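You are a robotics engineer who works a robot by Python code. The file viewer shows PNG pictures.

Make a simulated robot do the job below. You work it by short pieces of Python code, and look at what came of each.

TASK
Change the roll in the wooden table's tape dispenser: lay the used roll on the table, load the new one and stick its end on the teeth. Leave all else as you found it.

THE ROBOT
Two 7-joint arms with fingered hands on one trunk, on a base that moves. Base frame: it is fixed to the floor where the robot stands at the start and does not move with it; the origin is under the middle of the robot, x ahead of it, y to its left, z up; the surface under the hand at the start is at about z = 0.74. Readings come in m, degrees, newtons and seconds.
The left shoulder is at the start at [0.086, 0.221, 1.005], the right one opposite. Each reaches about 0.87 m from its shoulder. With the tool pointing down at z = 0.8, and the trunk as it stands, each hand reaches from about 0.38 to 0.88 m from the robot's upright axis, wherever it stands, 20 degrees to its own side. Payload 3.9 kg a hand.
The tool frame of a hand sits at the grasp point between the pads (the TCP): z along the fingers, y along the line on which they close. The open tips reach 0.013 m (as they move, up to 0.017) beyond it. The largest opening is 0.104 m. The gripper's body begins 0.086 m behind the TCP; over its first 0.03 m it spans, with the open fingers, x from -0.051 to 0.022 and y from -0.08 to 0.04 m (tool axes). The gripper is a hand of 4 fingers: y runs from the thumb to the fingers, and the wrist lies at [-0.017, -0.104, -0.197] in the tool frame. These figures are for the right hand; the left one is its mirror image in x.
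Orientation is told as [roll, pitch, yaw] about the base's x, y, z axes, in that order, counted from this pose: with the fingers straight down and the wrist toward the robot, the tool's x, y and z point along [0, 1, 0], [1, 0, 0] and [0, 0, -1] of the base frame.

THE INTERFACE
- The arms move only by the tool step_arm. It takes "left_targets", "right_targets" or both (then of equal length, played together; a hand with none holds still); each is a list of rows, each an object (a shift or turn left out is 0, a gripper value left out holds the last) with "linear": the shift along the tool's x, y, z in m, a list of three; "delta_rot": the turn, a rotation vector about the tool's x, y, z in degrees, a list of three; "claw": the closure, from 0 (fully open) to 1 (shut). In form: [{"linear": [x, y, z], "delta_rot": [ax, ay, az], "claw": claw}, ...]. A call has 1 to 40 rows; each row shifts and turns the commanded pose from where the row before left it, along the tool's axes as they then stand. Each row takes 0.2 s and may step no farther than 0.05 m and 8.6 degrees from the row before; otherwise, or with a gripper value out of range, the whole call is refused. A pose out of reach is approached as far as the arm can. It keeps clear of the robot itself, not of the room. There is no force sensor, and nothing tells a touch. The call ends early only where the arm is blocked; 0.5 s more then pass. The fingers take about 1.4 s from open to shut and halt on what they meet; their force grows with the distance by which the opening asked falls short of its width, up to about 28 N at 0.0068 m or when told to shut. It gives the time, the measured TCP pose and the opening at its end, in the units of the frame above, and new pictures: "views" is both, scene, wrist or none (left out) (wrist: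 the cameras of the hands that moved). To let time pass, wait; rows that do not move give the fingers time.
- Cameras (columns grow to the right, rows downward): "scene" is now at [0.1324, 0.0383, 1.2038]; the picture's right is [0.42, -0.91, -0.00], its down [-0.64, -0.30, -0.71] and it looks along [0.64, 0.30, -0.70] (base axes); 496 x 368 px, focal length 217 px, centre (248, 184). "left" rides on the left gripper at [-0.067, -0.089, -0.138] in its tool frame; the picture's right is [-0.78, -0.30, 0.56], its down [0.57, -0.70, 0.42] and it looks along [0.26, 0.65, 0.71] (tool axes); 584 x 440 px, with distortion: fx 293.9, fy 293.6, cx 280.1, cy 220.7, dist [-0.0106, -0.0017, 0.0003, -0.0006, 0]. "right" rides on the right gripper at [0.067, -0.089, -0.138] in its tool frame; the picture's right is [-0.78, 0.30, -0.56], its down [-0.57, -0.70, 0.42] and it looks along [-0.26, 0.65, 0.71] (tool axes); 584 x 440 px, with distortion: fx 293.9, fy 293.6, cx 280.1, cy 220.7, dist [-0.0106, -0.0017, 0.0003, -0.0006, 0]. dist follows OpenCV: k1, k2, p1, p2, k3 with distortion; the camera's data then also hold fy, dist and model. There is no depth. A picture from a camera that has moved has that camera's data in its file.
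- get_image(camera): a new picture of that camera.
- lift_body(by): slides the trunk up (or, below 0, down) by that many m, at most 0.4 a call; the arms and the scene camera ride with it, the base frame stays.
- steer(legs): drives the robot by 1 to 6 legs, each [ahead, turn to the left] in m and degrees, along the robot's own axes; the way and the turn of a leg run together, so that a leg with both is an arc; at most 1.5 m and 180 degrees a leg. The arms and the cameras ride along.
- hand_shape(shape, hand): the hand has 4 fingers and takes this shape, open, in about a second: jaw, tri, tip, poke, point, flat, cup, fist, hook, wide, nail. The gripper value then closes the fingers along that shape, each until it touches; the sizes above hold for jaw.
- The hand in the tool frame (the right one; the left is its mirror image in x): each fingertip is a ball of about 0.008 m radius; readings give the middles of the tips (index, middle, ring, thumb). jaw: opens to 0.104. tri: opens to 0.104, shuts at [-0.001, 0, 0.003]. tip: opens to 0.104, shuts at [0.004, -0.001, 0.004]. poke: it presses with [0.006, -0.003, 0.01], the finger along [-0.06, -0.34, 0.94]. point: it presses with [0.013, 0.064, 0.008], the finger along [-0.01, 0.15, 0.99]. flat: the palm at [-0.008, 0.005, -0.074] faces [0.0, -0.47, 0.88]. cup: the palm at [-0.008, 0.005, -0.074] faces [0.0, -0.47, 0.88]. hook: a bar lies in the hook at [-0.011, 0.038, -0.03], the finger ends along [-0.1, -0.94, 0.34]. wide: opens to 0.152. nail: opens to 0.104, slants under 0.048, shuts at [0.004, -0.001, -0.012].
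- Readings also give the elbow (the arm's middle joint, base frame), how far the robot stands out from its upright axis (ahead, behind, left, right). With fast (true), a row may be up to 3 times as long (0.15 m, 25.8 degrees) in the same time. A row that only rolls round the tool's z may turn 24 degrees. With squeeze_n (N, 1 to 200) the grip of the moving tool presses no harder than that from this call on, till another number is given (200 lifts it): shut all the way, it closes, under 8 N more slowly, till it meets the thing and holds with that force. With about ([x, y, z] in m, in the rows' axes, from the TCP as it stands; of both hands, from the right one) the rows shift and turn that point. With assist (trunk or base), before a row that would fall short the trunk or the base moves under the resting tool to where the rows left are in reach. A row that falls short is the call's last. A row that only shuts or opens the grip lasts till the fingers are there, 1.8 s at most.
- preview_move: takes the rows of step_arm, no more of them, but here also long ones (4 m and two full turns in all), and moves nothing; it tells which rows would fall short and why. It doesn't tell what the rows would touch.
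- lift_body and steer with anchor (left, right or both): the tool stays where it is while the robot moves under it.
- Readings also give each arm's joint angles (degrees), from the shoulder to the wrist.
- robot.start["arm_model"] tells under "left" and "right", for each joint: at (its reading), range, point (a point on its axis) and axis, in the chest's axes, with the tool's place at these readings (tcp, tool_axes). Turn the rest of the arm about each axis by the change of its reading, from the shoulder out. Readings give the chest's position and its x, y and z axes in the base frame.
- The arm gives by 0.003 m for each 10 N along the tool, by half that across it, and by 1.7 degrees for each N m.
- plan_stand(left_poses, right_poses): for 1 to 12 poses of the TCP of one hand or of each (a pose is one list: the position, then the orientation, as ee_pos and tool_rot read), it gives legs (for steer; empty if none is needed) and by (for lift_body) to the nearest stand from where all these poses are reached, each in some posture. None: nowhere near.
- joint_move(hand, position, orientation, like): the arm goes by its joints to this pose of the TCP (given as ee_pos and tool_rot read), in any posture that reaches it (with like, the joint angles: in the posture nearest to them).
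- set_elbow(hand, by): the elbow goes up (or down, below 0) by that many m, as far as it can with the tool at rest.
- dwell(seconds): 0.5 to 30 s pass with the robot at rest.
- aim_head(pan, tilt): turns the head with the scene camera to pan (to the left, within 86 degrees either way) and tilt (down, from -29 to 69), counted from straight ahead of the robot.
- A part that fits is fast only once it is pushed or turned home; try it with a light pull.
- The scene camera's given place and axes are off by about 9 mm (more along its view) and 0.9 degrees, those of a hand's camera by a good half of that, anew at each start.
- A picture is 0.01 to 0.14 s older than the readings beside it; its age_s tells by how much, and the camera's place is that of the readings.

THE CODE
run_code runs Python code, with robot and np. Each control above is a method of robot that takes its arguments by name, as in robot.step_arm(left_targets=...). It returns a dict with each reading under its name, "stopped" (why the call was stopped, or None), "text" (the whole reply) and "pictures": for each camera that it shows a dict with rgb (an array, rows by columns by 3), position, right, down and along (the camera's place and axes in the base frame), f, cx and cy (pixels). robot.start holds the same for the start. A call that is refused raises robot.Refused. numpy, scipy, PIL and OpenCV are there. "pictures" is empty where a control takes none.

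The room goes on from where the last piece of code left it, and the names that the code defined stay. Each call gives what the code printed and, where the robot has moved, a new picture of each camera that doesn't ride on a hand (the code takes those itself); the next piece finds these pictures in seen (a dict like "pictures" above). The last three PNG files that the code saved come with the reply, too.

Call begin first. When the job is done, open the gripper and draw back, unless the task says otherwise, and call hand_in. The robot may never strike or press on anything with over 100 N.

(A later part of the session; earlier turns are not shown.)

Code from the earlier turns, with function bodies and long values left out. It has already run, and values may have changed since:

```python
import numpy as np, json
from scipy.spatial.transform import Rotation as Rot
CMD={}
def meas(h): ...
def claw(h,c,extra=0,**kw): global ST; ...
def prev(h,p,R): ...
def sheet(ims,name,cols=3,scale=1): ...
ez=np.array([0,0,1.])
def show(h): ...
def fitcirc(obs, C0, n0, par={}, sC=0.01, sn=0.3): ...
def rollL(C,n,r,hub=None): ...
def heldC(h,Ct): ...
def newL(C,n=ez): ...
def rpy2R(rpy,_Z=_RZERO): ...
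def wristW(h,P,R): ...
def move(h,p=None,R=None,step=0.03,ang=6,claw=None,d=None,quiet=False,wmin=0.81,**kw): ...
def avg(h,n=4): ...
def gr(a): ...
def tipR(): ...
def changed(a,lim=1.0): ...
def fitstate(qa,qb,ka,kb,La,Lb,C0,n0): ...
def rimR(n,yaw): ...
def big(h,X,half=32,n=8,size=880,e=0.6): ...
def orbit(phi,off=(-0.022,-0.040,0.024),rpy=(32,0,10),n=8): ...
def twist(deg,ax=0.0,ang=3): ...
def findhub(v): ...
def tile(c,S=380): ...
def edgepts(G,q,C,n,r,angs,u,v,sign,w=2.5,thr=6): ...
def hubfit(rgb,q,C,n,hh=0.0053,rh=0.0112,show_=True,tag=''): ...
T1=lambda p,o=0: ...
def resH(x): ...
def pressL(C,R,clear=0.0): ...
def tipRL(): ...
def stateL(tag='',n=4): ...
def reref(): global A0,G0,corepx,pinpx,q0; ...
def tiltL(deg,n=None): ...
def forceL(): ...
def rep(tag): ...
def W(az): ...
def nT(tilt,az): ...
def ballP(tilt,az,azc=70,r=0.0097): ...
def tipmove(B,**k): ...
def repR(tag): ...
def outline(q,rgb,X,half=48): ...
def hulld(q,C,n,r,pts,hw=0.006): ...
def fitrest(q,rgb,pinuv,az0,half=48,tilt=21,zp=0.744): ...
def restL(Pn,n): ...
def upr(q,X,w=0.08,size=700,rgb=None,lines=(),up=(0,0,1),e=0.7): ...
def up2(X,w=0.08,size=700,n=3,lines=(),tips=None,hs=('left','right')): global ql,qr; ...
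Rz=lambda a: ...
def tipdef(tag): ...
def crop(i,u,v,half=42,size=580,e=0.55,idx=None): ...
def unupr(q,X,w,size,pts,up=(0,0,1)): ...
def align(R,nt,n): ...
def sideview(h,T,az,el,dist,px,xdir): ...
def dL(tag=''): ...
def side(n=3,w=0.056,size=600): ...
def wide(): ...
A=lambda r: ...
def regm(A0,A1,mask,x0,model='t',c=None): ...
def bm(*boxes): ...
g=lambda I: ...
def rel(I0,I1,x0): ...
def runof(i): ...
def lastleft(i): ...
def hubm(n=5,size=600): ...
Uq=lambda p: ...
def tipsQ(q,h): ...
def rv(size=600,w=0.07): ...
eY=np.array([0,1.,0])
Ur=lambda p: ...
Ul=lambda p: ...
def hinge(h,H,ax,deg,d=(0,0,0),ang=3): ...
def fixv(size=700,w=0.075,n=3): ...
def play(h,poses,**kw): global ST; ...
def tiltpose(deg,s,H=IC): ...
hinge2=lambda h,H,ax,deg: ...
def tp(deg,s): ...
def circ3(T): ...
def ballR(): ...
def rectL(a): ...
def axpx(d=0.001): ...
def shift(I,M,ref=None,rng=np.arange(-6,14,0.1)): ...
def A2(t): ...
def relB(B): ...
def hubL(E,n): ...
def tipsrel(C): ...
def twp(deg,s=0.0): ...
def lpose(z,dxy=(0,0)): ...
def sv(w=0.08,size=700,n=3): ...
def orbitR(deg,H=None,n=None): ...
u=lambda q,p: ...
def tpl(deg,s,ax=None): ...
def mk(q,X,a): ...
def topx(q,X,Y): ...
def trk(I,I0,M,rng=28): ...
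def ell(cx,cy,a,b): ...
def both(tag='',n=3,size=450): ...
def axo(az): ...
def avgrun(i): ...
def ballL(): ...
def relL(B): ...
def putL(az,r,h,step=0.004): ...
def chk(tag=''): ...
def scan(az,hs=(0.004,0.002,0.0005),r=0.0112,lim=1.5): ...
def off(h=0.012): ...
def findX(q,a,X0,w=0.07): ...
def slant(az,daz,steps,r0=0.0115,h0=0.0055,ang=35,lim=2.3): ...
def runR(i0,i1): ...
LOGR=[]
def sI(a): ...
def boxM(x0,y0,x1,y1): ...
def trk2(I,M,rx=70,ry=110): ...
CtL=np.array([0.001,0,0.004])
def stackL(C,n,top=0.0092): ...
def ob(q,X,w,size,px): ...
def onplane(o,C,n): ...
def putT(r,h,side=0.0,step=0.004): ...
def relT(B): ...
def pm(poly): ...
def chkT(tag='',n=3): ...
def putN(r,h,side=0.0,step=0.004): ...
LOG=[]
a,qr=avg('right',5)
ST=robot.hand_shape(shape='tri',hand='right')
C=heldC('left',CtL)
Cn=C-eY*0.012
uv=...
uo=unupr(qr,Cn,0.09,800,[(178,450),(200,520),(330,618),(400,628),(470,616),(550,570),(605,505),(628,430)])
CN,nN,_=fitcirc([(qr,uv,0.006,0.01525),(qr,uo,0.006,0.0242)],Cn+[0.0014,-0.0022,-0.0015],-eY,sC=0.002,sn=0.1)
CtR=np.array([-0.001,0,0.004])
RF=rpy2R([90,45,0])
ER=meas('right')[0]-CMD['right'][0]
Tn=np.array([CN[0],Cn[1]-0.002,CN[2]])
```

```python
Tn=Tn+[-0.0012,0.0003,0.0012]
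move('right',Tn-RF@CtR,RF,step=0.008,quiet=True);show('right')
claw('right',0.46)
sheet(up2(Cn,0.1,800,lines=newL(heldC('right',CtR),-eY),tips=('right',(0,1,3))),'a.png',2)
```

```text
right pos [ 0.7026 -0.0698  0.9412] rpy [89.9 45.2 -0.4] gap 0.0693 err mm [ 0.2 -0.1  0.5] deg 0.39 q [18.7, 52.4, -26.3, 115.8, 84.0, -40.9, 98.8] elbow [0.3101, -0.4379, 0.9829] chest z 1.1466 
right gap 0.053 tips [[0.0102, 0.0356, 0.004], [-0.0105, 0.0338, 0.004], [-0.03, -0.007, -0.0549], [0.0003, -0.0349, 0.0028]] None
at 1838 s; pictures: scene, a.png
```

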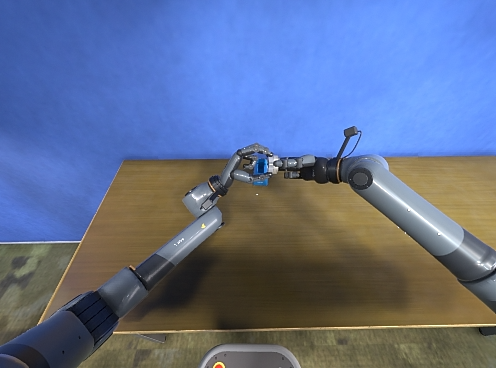

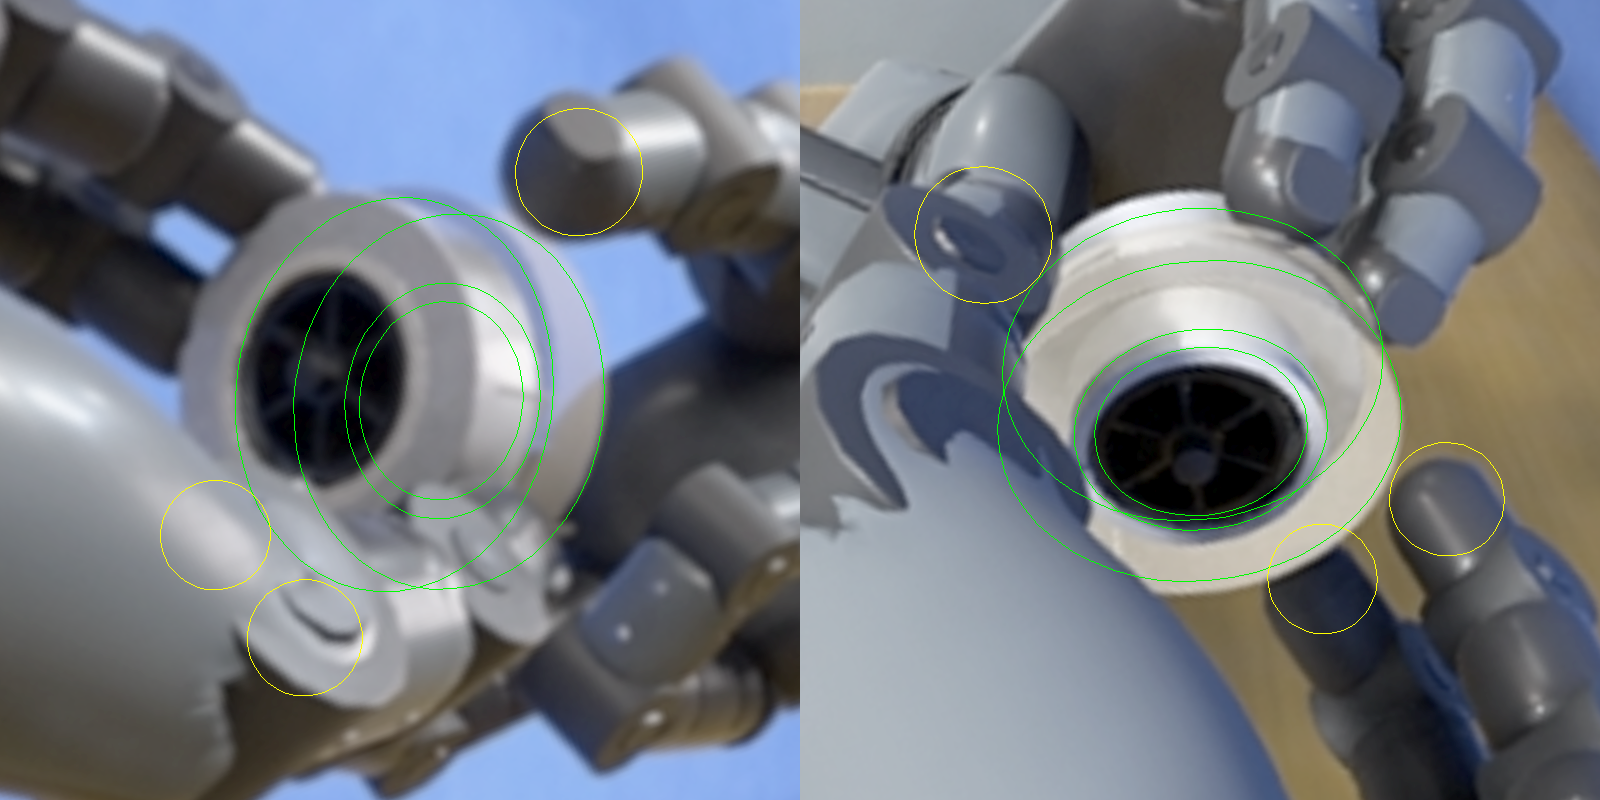

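```python
claw('right',1.0,extra=2,squeeze_n=12);print(tipR());show('right');show('left')
PRg=CMD['right'][0].copy()
a,QL1=avg('left',3);ar,QR1=avg('right',3);XL=heldC('left',CtL);Cn=heldC('right',CtR)
def pair(tag=''):
    a,q=avg('left',3);ar,qq=avg('right',3)
    LOG.append(upr(QL1,XL-eY*0.006,0.07,500,a,e=0.45));LOGR.append(upr(QR1,Cn,0.07,500,ar,e=0.45))
    print(tag,'L',np.round((q['P']-QL1['P'])*1000,1),'R',np.round((qq['P']-QR1['P'])*1000,1),'Rcmd',np.round((CMD['right'][0]-PRg)*1000,1))
LOG=[];LOGR=[];pair('start')
for v,s in((0.003,0),(0.006,0),(0.006,0.003)):
    move('right',PRg+A2(-50)*v-eY*s,RF,step=0.002,quiet=True);pair('%s %s'%(v,s))
sheet(LOG+LOGR,'a.png',4)
```

```text
right gap 0.04 tips [[0.0093, 0.0273, 0.0042], [-0.0106, 0.0271, 0.0042], [-0.0298, -0.0062, -0.0591], [0.0004, -0.031, 0.003]] None
(array([-0.4, -1.1]), np.float64(30.0))
right pos [ 0.7029 -0.0697  0.9417] rpy [89.7 45.  -0.3] gap 0.04 err mm [ 0.5 -0.   1. ] deg 0.23 q [18.8, 52.4, -26.3, 115.8, 83.9, -41.0, 98.8] elbow [0.3101, -0.4379, 0.9829] chest z 1.1466 
left pos [ 0.7022 -0.0477  0.9411] rpy [-89.9 -45.2  -0.1] gap 0.0368 err mm [ 2.2 -0.7  1.1] deg 0.21 q [20.8, 21.1, -40.1, 77.7, -5.2, 42.0, 90.1] elbow [0.3301, 0.2987, 0.8948] chest z 1.1466 
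start L [0. 0. 0.] R [0. 0. 0.] Rcmd [0. 0. 0.]
0.003 0 L [ 0.9  0.5 -0.4] R [ 2.2 -0.1 -1.9] Rcmd [ 1.9  0.  -2.3]
0.006 0 L [ 0.9  0.4 -1.5] R [ 4.1 -0.  -3.9] Rcmd [ 3.9  0.  -4.6]
0.006 0.003 L [ 1.2 -0.  -1.3] R [ 3.3 -1.8 -3.7] Rcmd [ 3.9 -3.  -4.6]
at 1842 s; pictures: scene, a.png
```

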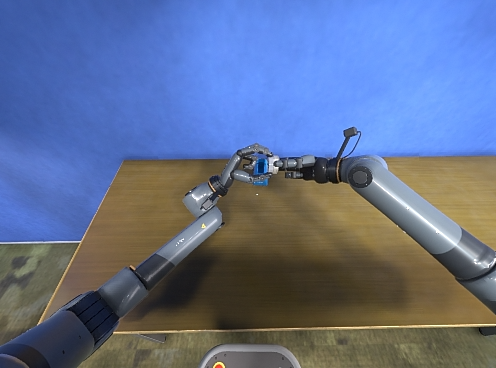

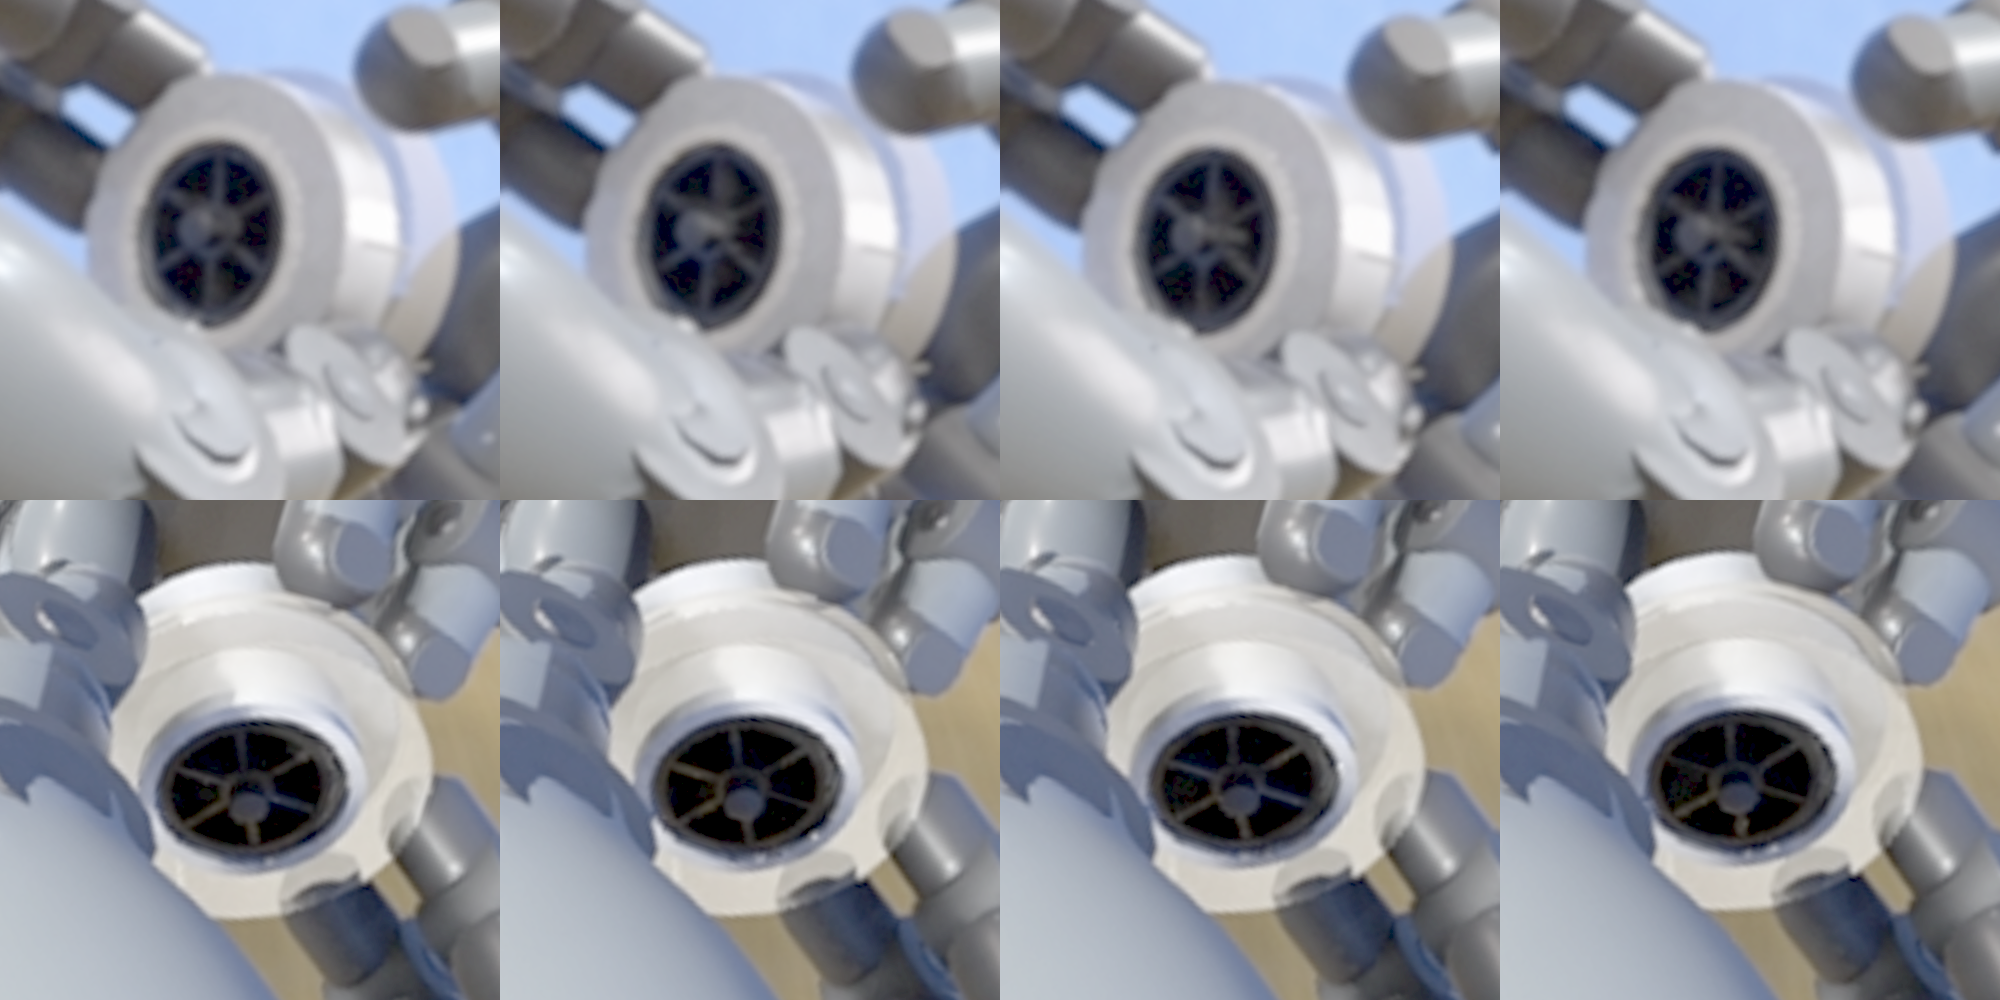

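```python
LOG=[];LOGR=[]
for v,s in((0.006,0.0045),(0.006,0.006),(0.006,0.0075)):
    move('right',PRg+A2(-50)*v-eY*s,RF,step=0.002,quiet=True);pair('%s %s'%(v,s))
sheet(LOG+LOGR,'a.png',3,1.2)
```

```text
0.006 0.0045 L [ 0.2 -0.7 -0.9] R [ 3.1 -1.5 -2.9] Rcmd [ 3.9 -4.5 -4.6]
0.006 0.006 L [-0.2 -1.  -0.6] R [ 3.3 -4.2 -3. ] Rcmd [ 3.9 -6.  -4.6]
0.006 0.0075 L [ 0.3 -2.3 -0.9] R [ 3.3 -5.9 -4.3] Rcmd [ 3.9 -7.5 -4.6]
at 1843 s; pictures: scene, a.png
```

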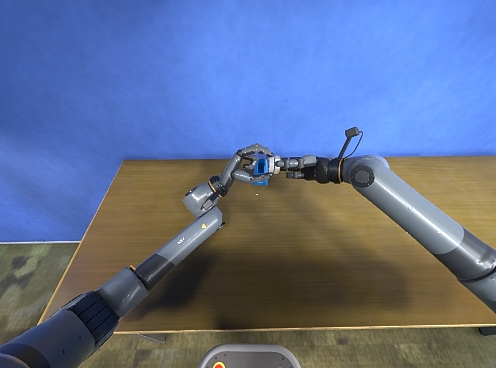

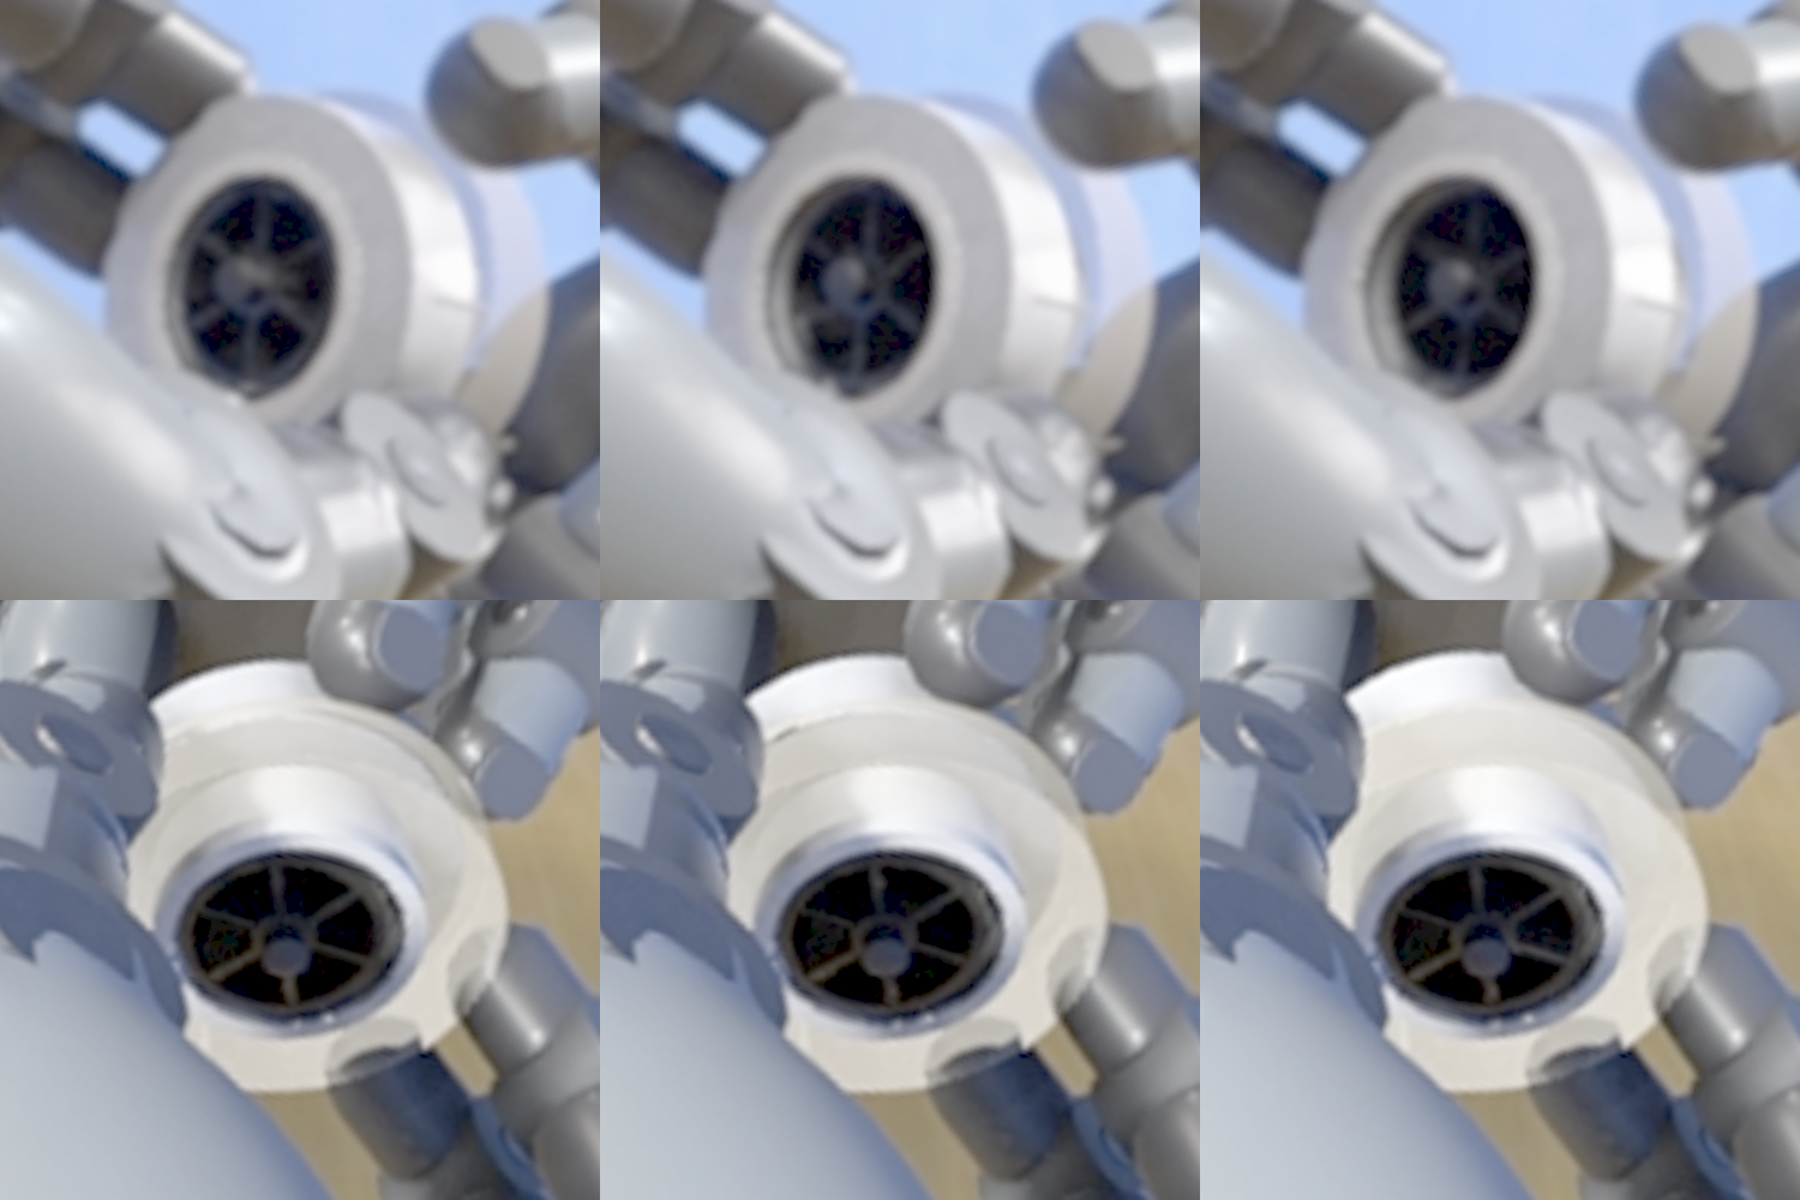

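```python
LOG=[];LOGR=[]
for v,s in((0.006,0.009),(0.006,0.0105),(0.006,0.012)):
    move('right',PRg+A2(-50)*v-eY*s,RF,step=0.002,quiet=True);pair('%s %s'%(v,s))
sheet(LOG+LOGR,'a.png',3,1.2)
```

```text
0.006 0.009 L [ 1.3 -2.8 -0.9] R [ 2.8 -6.1 -2.7] Rcmd [ 3.9 -9.  -4.6]
0.006 0.0105 L [ 1.4 -2.8 -1.2] R [ 3.8 -8.9 -3.8] Rcmd [  3.9 -10.5  -4.6]
0.006 0.012 L [ 0.6 -1.  -0.5] R [  4.1 -10.9  -3.6] Rcmd [  3.9 -12.   -4.6]
at 1845 s; pictures: scene, a.png
```

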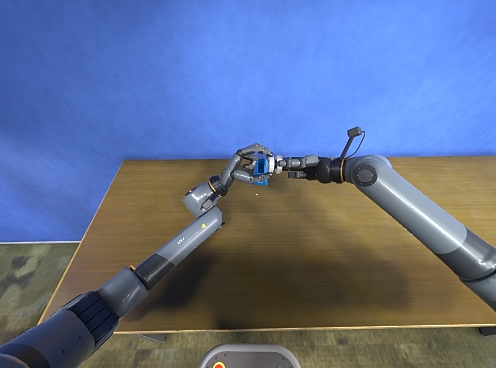

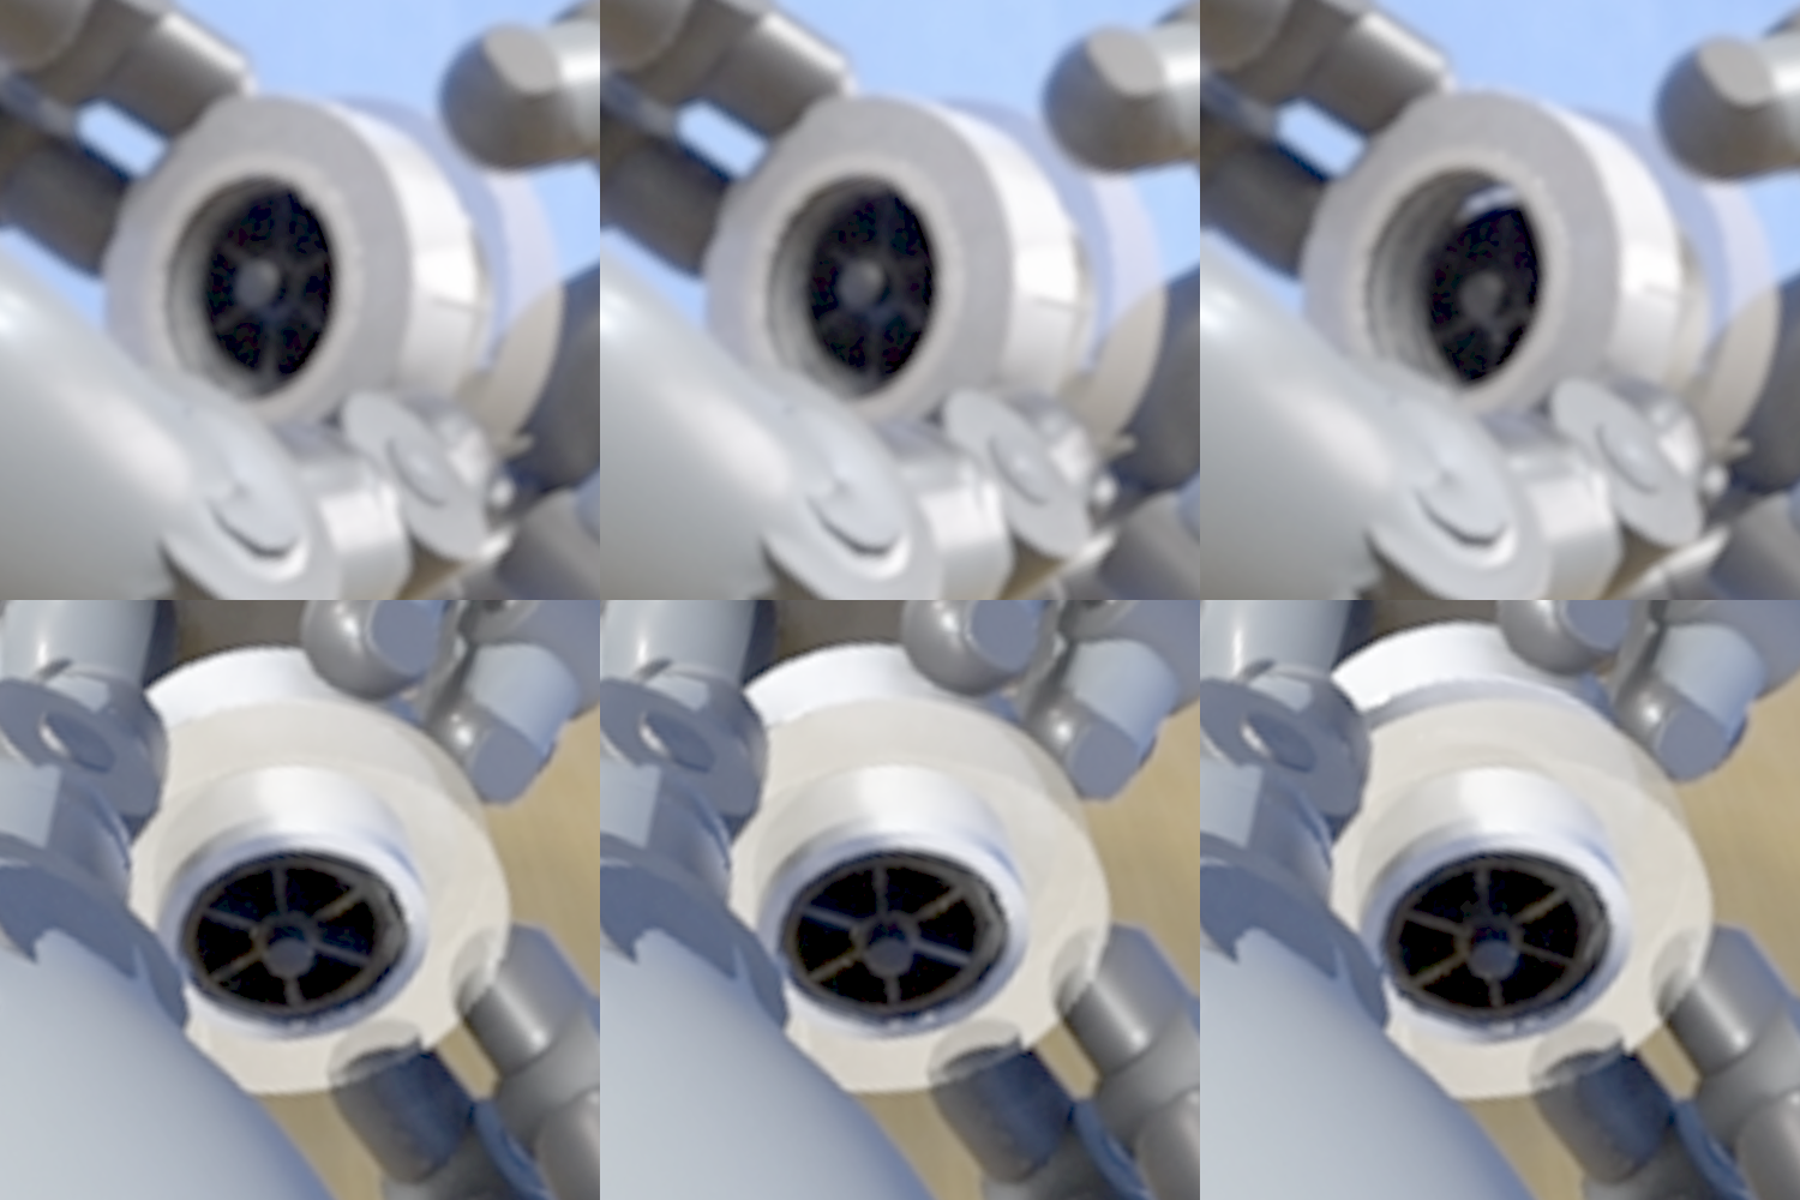

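```python
move('right',d=-eY*0.006,step=0.003,quiet=True)
move('right',d=-eY*0.03,step=0.01,quiet=True);show('right');show('left')
Cn=heldC('right',CtR)
a,ql=avg('left',4);ar,qr=avg('right',4)
sheet([upr(ql,Cn,0.08,800,a,e=0.55),upr(qr,Cn,0.08,800,ar,e=0.55),upr(ql,heldC('left',CtL),0.08,800,a,e=0.55),upr(qr,heldC('left',CtL),0.08,800,ar,e=0.55)],'a.png',2)
```

```text
right pos [ 0.7047 -0.117   0.9368] rpy [90.  45.1 -0.1] gap 0.0392 err mm [-1.5  0.7  0.7] deg 0.14 q [15.8, 55.6, -20.6, 112.6, 94.8, -43.6, 88.8] elbow [0.2944, -0.4529, 0.9931] chest z 1.1466 
left pos [ 0.7028 -0.0484  0.9394] rpy [-89.8 -45.1  -0.2] gap 0.0367 err mm [ 2.8 -1.4 -0.6] deg 0.18 q [20.8, 21.1, -40.1, 77.7, -5.2, 42.0, 90.1] elbow [0.3327, 0.2987, 0.8988] chest z 1.1466
at 1847 s; pictures: scene, a.png
```

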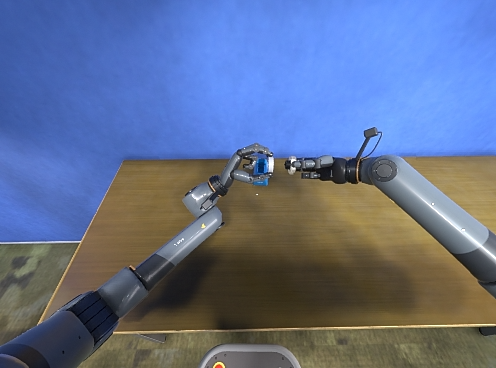

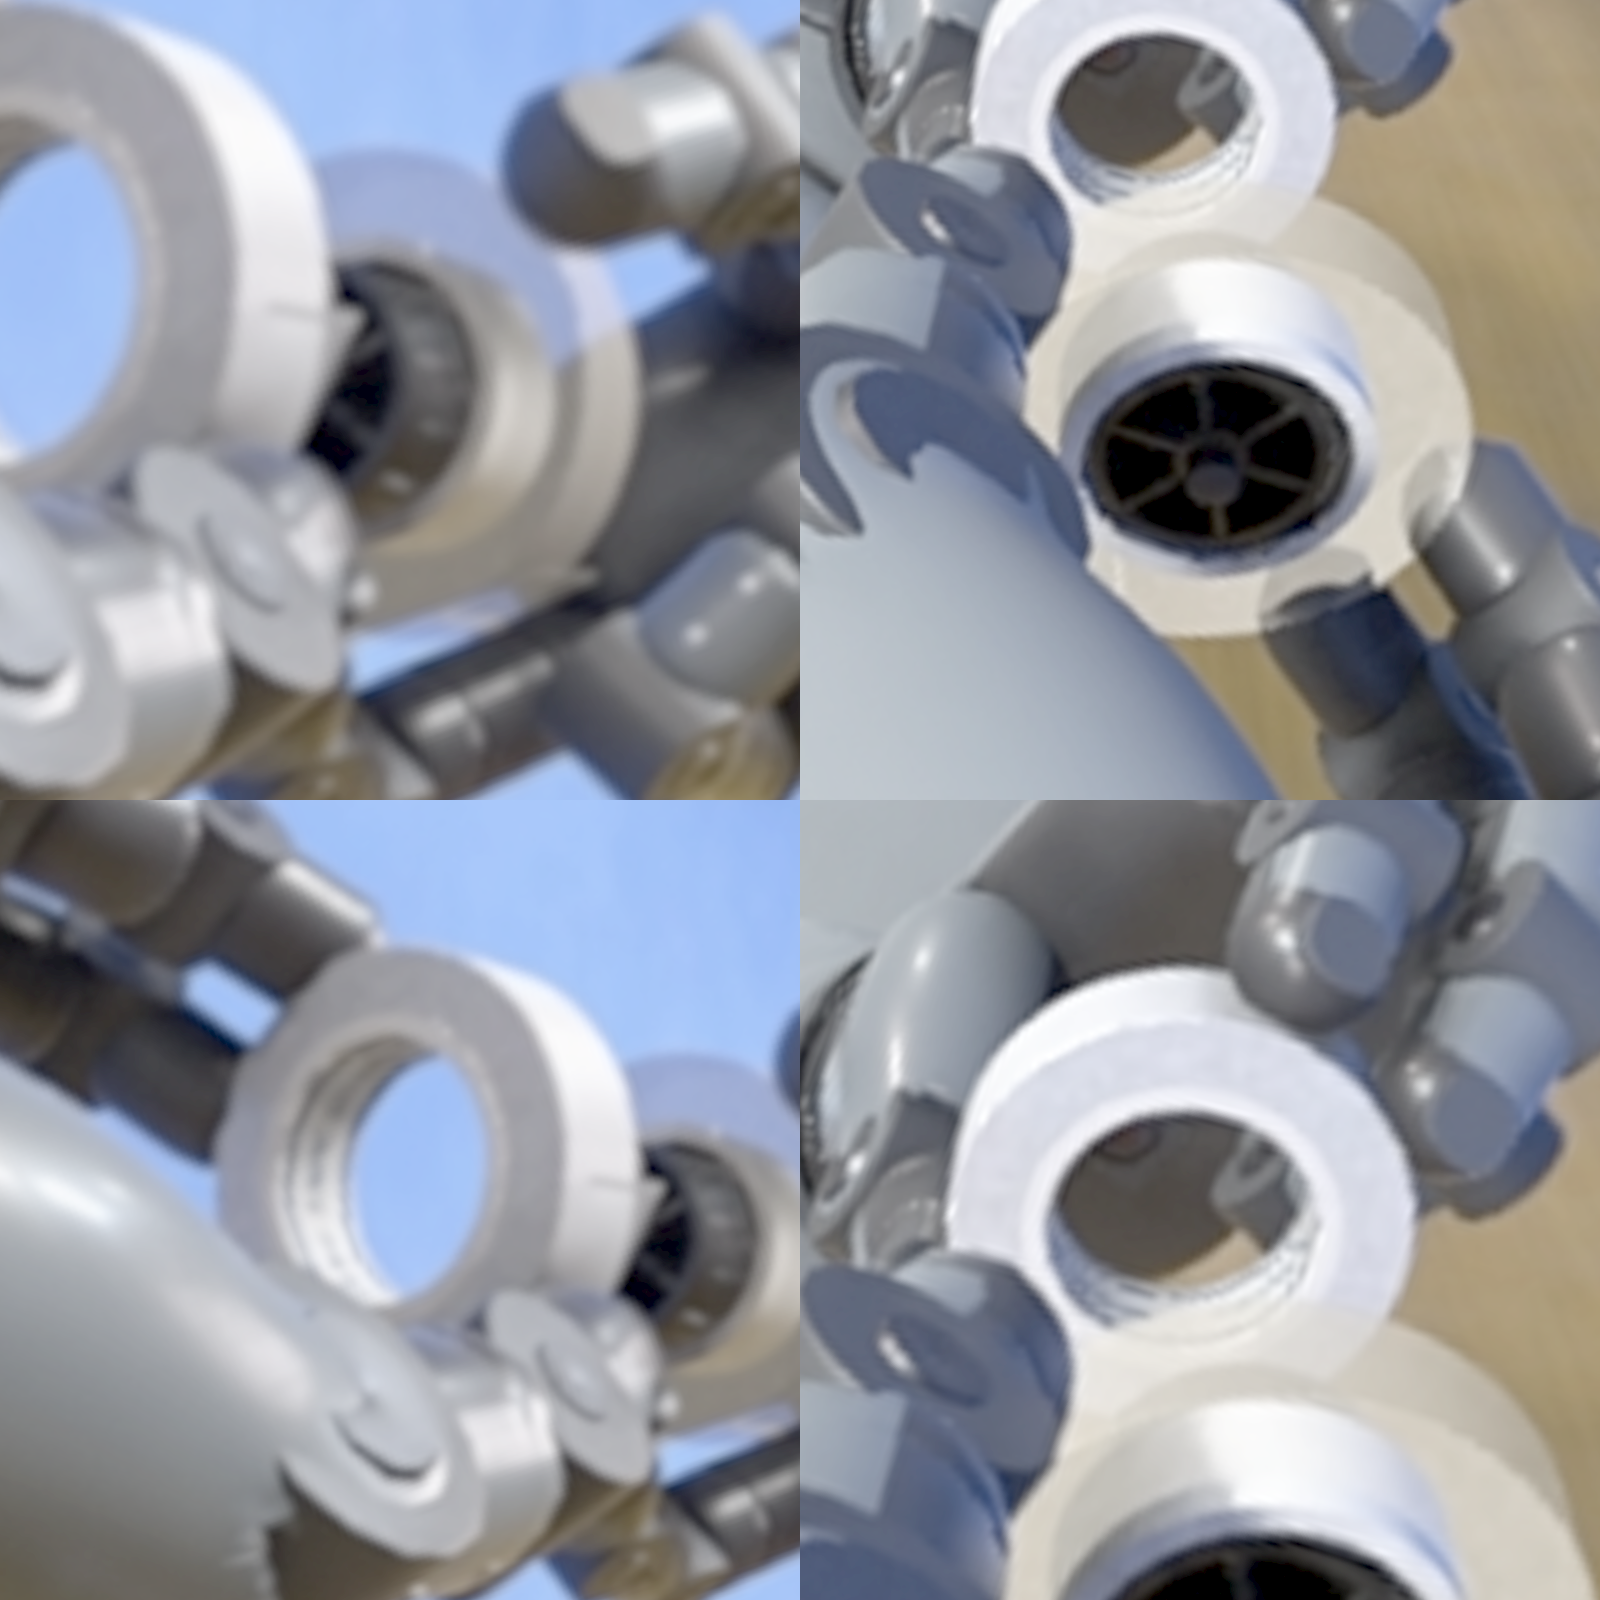

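```python
move('right',[0.70,-0.24,0.94],step=0.02,quiet=True);show('right')
move('left',[0.685,-0.063,0.915],[-67,-33,-6],step=0.015,ang=4,quiet=True)
move('left',[0.67,-0.08,0.89],[-45,-20,-12],step=0.015,ang=4,quiet=True);show('left')
move('left',[0.66,-0.03,0.86],[-15,-6,-12],step=0.015,ang=4,quiet=True);show('left')
move('left',[0.64,0.16,0.80],[0,0,-10],step=0.02,ang=4,quiet=True);show('left')
move('left',[0.64,0.16,0.765],[0,0,-10],step=0.01,quiet=True);show('left')
C=heldC('left',CtL);sheet(up2(C,0.1,800,hs=('left',),lines=rollL(C,ez,0.0223)),'a.png',1)
```

```text
right pos [ 0.7005 -0.2416  0.9392] rpy [90.  45.1 -0.1] gap 0.0394 err mm [ 0.5 -1.6 -0.8] deg 0.14 q [8.5, 59.2, -4.9, 102.4, 111.9, -57.1, 71.0] elbow [0.263, -0.4677, 1.0033] chest z 1.1466 
left pos [ 0.672  -0.0809  0.8899] rpy [-44.8 -19.7 -12.2] gap 0.0366 err mm [ 2.  -0.9 -0.1] deg 0.38 q [38.5, 46.6, -67.4, 109.3, -6.7, -20.9, 109.2] elbow [0.3855, 0.3912, 0.9906] chest z 1.1475 
left pos [ 0.661  -0.0314  0.8603] rpy [-15.1  -6.3 -12. ] gap 0.0365 err mm [ 1.  -1.4  0.3] deg 0.32 q [63.8, 52.5, -85.7, 120.2, 21.9, -54.0, 97.5] elbow [0.4456, 0.3903, 1.0958] chest z 1.1472 
left pos [0.6426 0.16   0.801 ] rpy [ -0.2   0.  -10.2] gap 0.036 err mm [2.6 0.  1. ] deg 0.28 q [57.8, 75.1, -91.4, 126.4, 21.6, -49.7, 85.2] elbow [0.3709, 0.466, 1.1334] chest z 1.1486 
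left pos [0.6427 0.1604 0.7641] rpy [ -0.2   0.1 -10.3] gap 0.0367 err mm [ 2.7  0.4 -0.9] deg 0.37 q [56.5, 71.6, -94.6, 121.8, 16.4, -47.6, 88.9] elbow [0.3757, 0.459, 1.1168] chest z 1.1457
at 1858 s; pictures: scene, a.png
```

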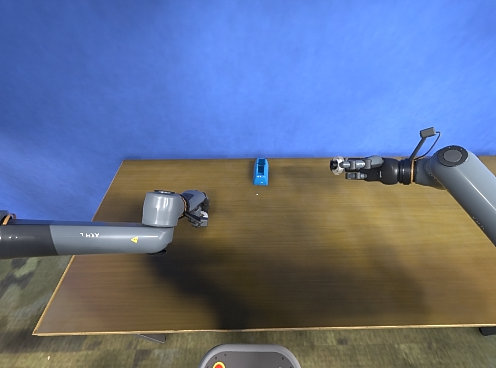

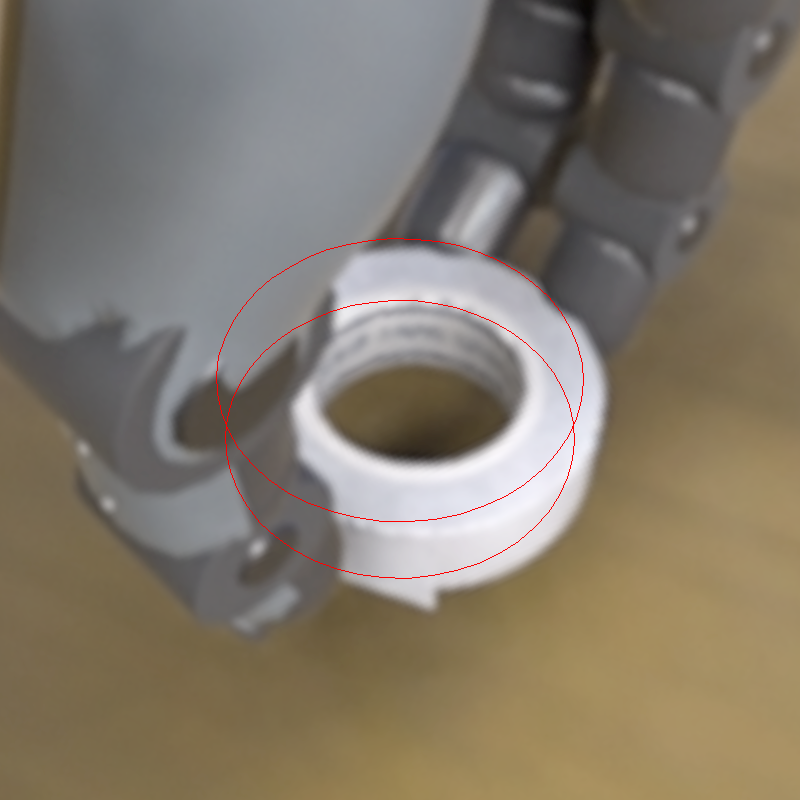

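```python
move('left',[0.64,0.16,0.7555],step=0.004,quiet=True);show('left')
claw('left',0.58);claw('left',0.5);claw('left',0.38)
move('left',d=[0,0,0.05],step=0.015,quiet=True)
UC=np.array([0.643,0.157,0.7478]);sheet(up2(UC,0.1,800,hs=('left',),lines=rollL(UC,ez,0.0223)),'a.png',1)
```

```text
left pos [0.6427 0.1587 0.7552] rpy [ -0.2   0.1 -10.2] gap 0.0372 err mm [ 2.7 -1.3 -0.3] deg 0.3 q [55.4, 70.5, -94.6, 120.6, 15.1, -47.3, 89.4] elbow [0.375, 0.4565, 1.1085] chest z 1.1457 
left gap 0.0429 tips [[-0.0091, 0.0285, 0.0041], [0.0115, 0.0279, 0.0042], [0.0303, -0.0048, -0.0625], [-0.0004, -0.0305, 0.0036]] None
left gap 0.0508 tips [[-0.01, 0.0344, 0.0037], [0.0108, 0.0336, 0.0039], [0.0299, -0.0067, -0.0544], [-0.0002, -0.0339, 0.0036]] None
left gap 0.0631 tips [[-0.01, 0.0395, 0.0036], [0.0108, 0.0402, 0.004], [0.0299, -0.0067, -0.0544], [0.0004, -0.0411, 0.0032]] None
at 1863 s; pictures: scene, a.png
```

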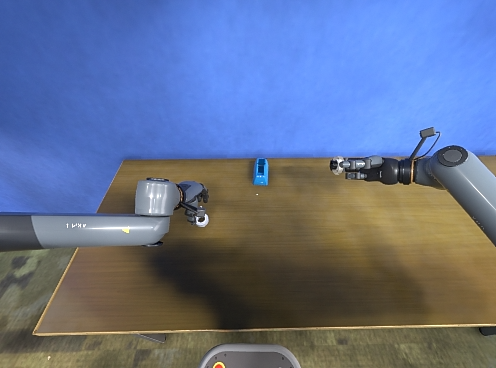

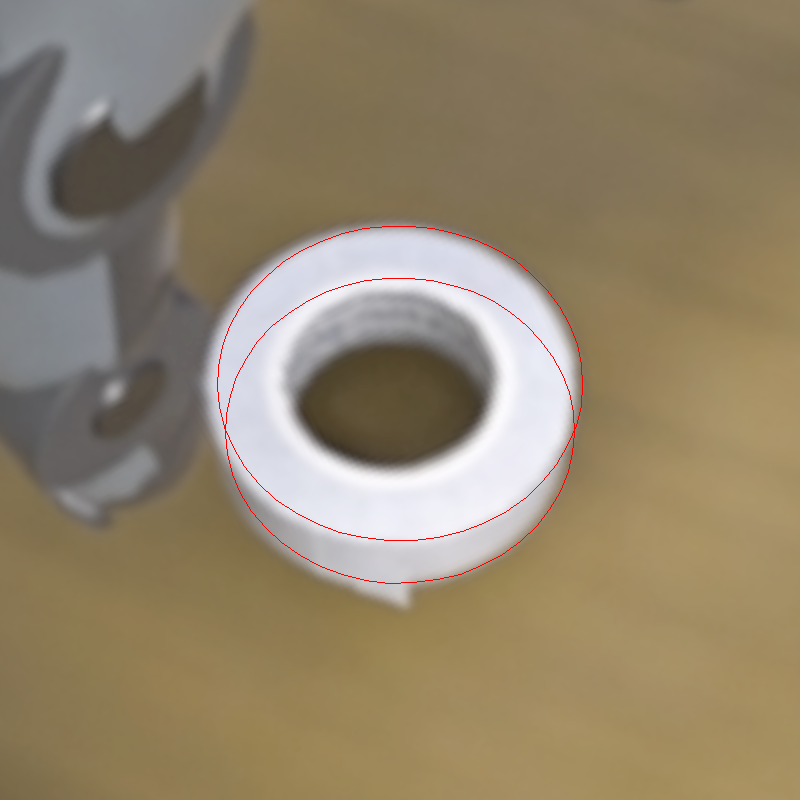

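```python
move('left',d=[0,0,0.08],quiet=True)
AM=robot.start['arm_model'];print(AM['right']['range'],AM['left']['range'],AM['right']['slides'])
print([l for l in ST['text'].split('\n') if 'allow' in l])
def fk(h,q,full=False):
    m=AM[h];p=np.array(m['tcp'],float);R=np.array(m['tool_axes'],float).T
    pts=[np.array(x,float) for x in m['point']]
    for i in range(6,-1,-1):
        Q=Rot.from_rotvec(np.array(m['axis'][i])*np.radians(q[i]-m['at'][i])).as_matrix();c=np.array(m['point'][i],float)
        p=c+Q@(p-c);R=Q@R
        for j in range(i+1,7): pts[j]=c+Q@(pts[j]-c)
    C=np.array(ST['chest position']);A=np.array(ST['chest axes']).T
    return (C+A@p,A@R,[C+A@x for x in pts]) if full else (C+A@p,A@R)
for h in('left','right'):
    p,R,pts=fk(h,ST[h+'_joint angles'],True);P,Rm=meas(h);print(h,np.round((p-P)*1000,1),np.degrees(Rot.from_matrix(R@Rm.T).magnitude()),pts[3],ST[h+'_elbow'],pts[5],wristW(h,P,Rm))
```

```text
[[-66.0, 170.0], [-23.0, 147.0], [-147.0, 147.0], [2.0, 144.0], [-164.0, 164.0], [-115.0, 115.0], [-172.0, 172.0]] [[-66.0, 170.0], [-23.0, 147.0], [-147.0, 147.0], [2.0, 144.0], [-164.0, 164.0], [-115.0, 115.0], [-172.0, 172.0]] [False, False, False, False, False, False, False]
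["left joints allow a turn about the tool's z of: [40.0, -100.0]"]
left [-0.9  1.6  1.4] 0.08163137502096893 [0.3564 0.4742 1.1848] [0.3571, 0.4751, 1.1858] [0.5429 0.195  1.0834] [0.5445 0.1935 1.0825]
right [ 0.2 -0.1  0.8] 0.04747994903993629 [ 0.2624 -0.4695  1.0081] [0.2617, -0.471, 1.0069] [ 0.6133 -0.4362  1.0032] [ 0.613  -0.4366  1.0017]
at 1864 s; pictures: scene
```

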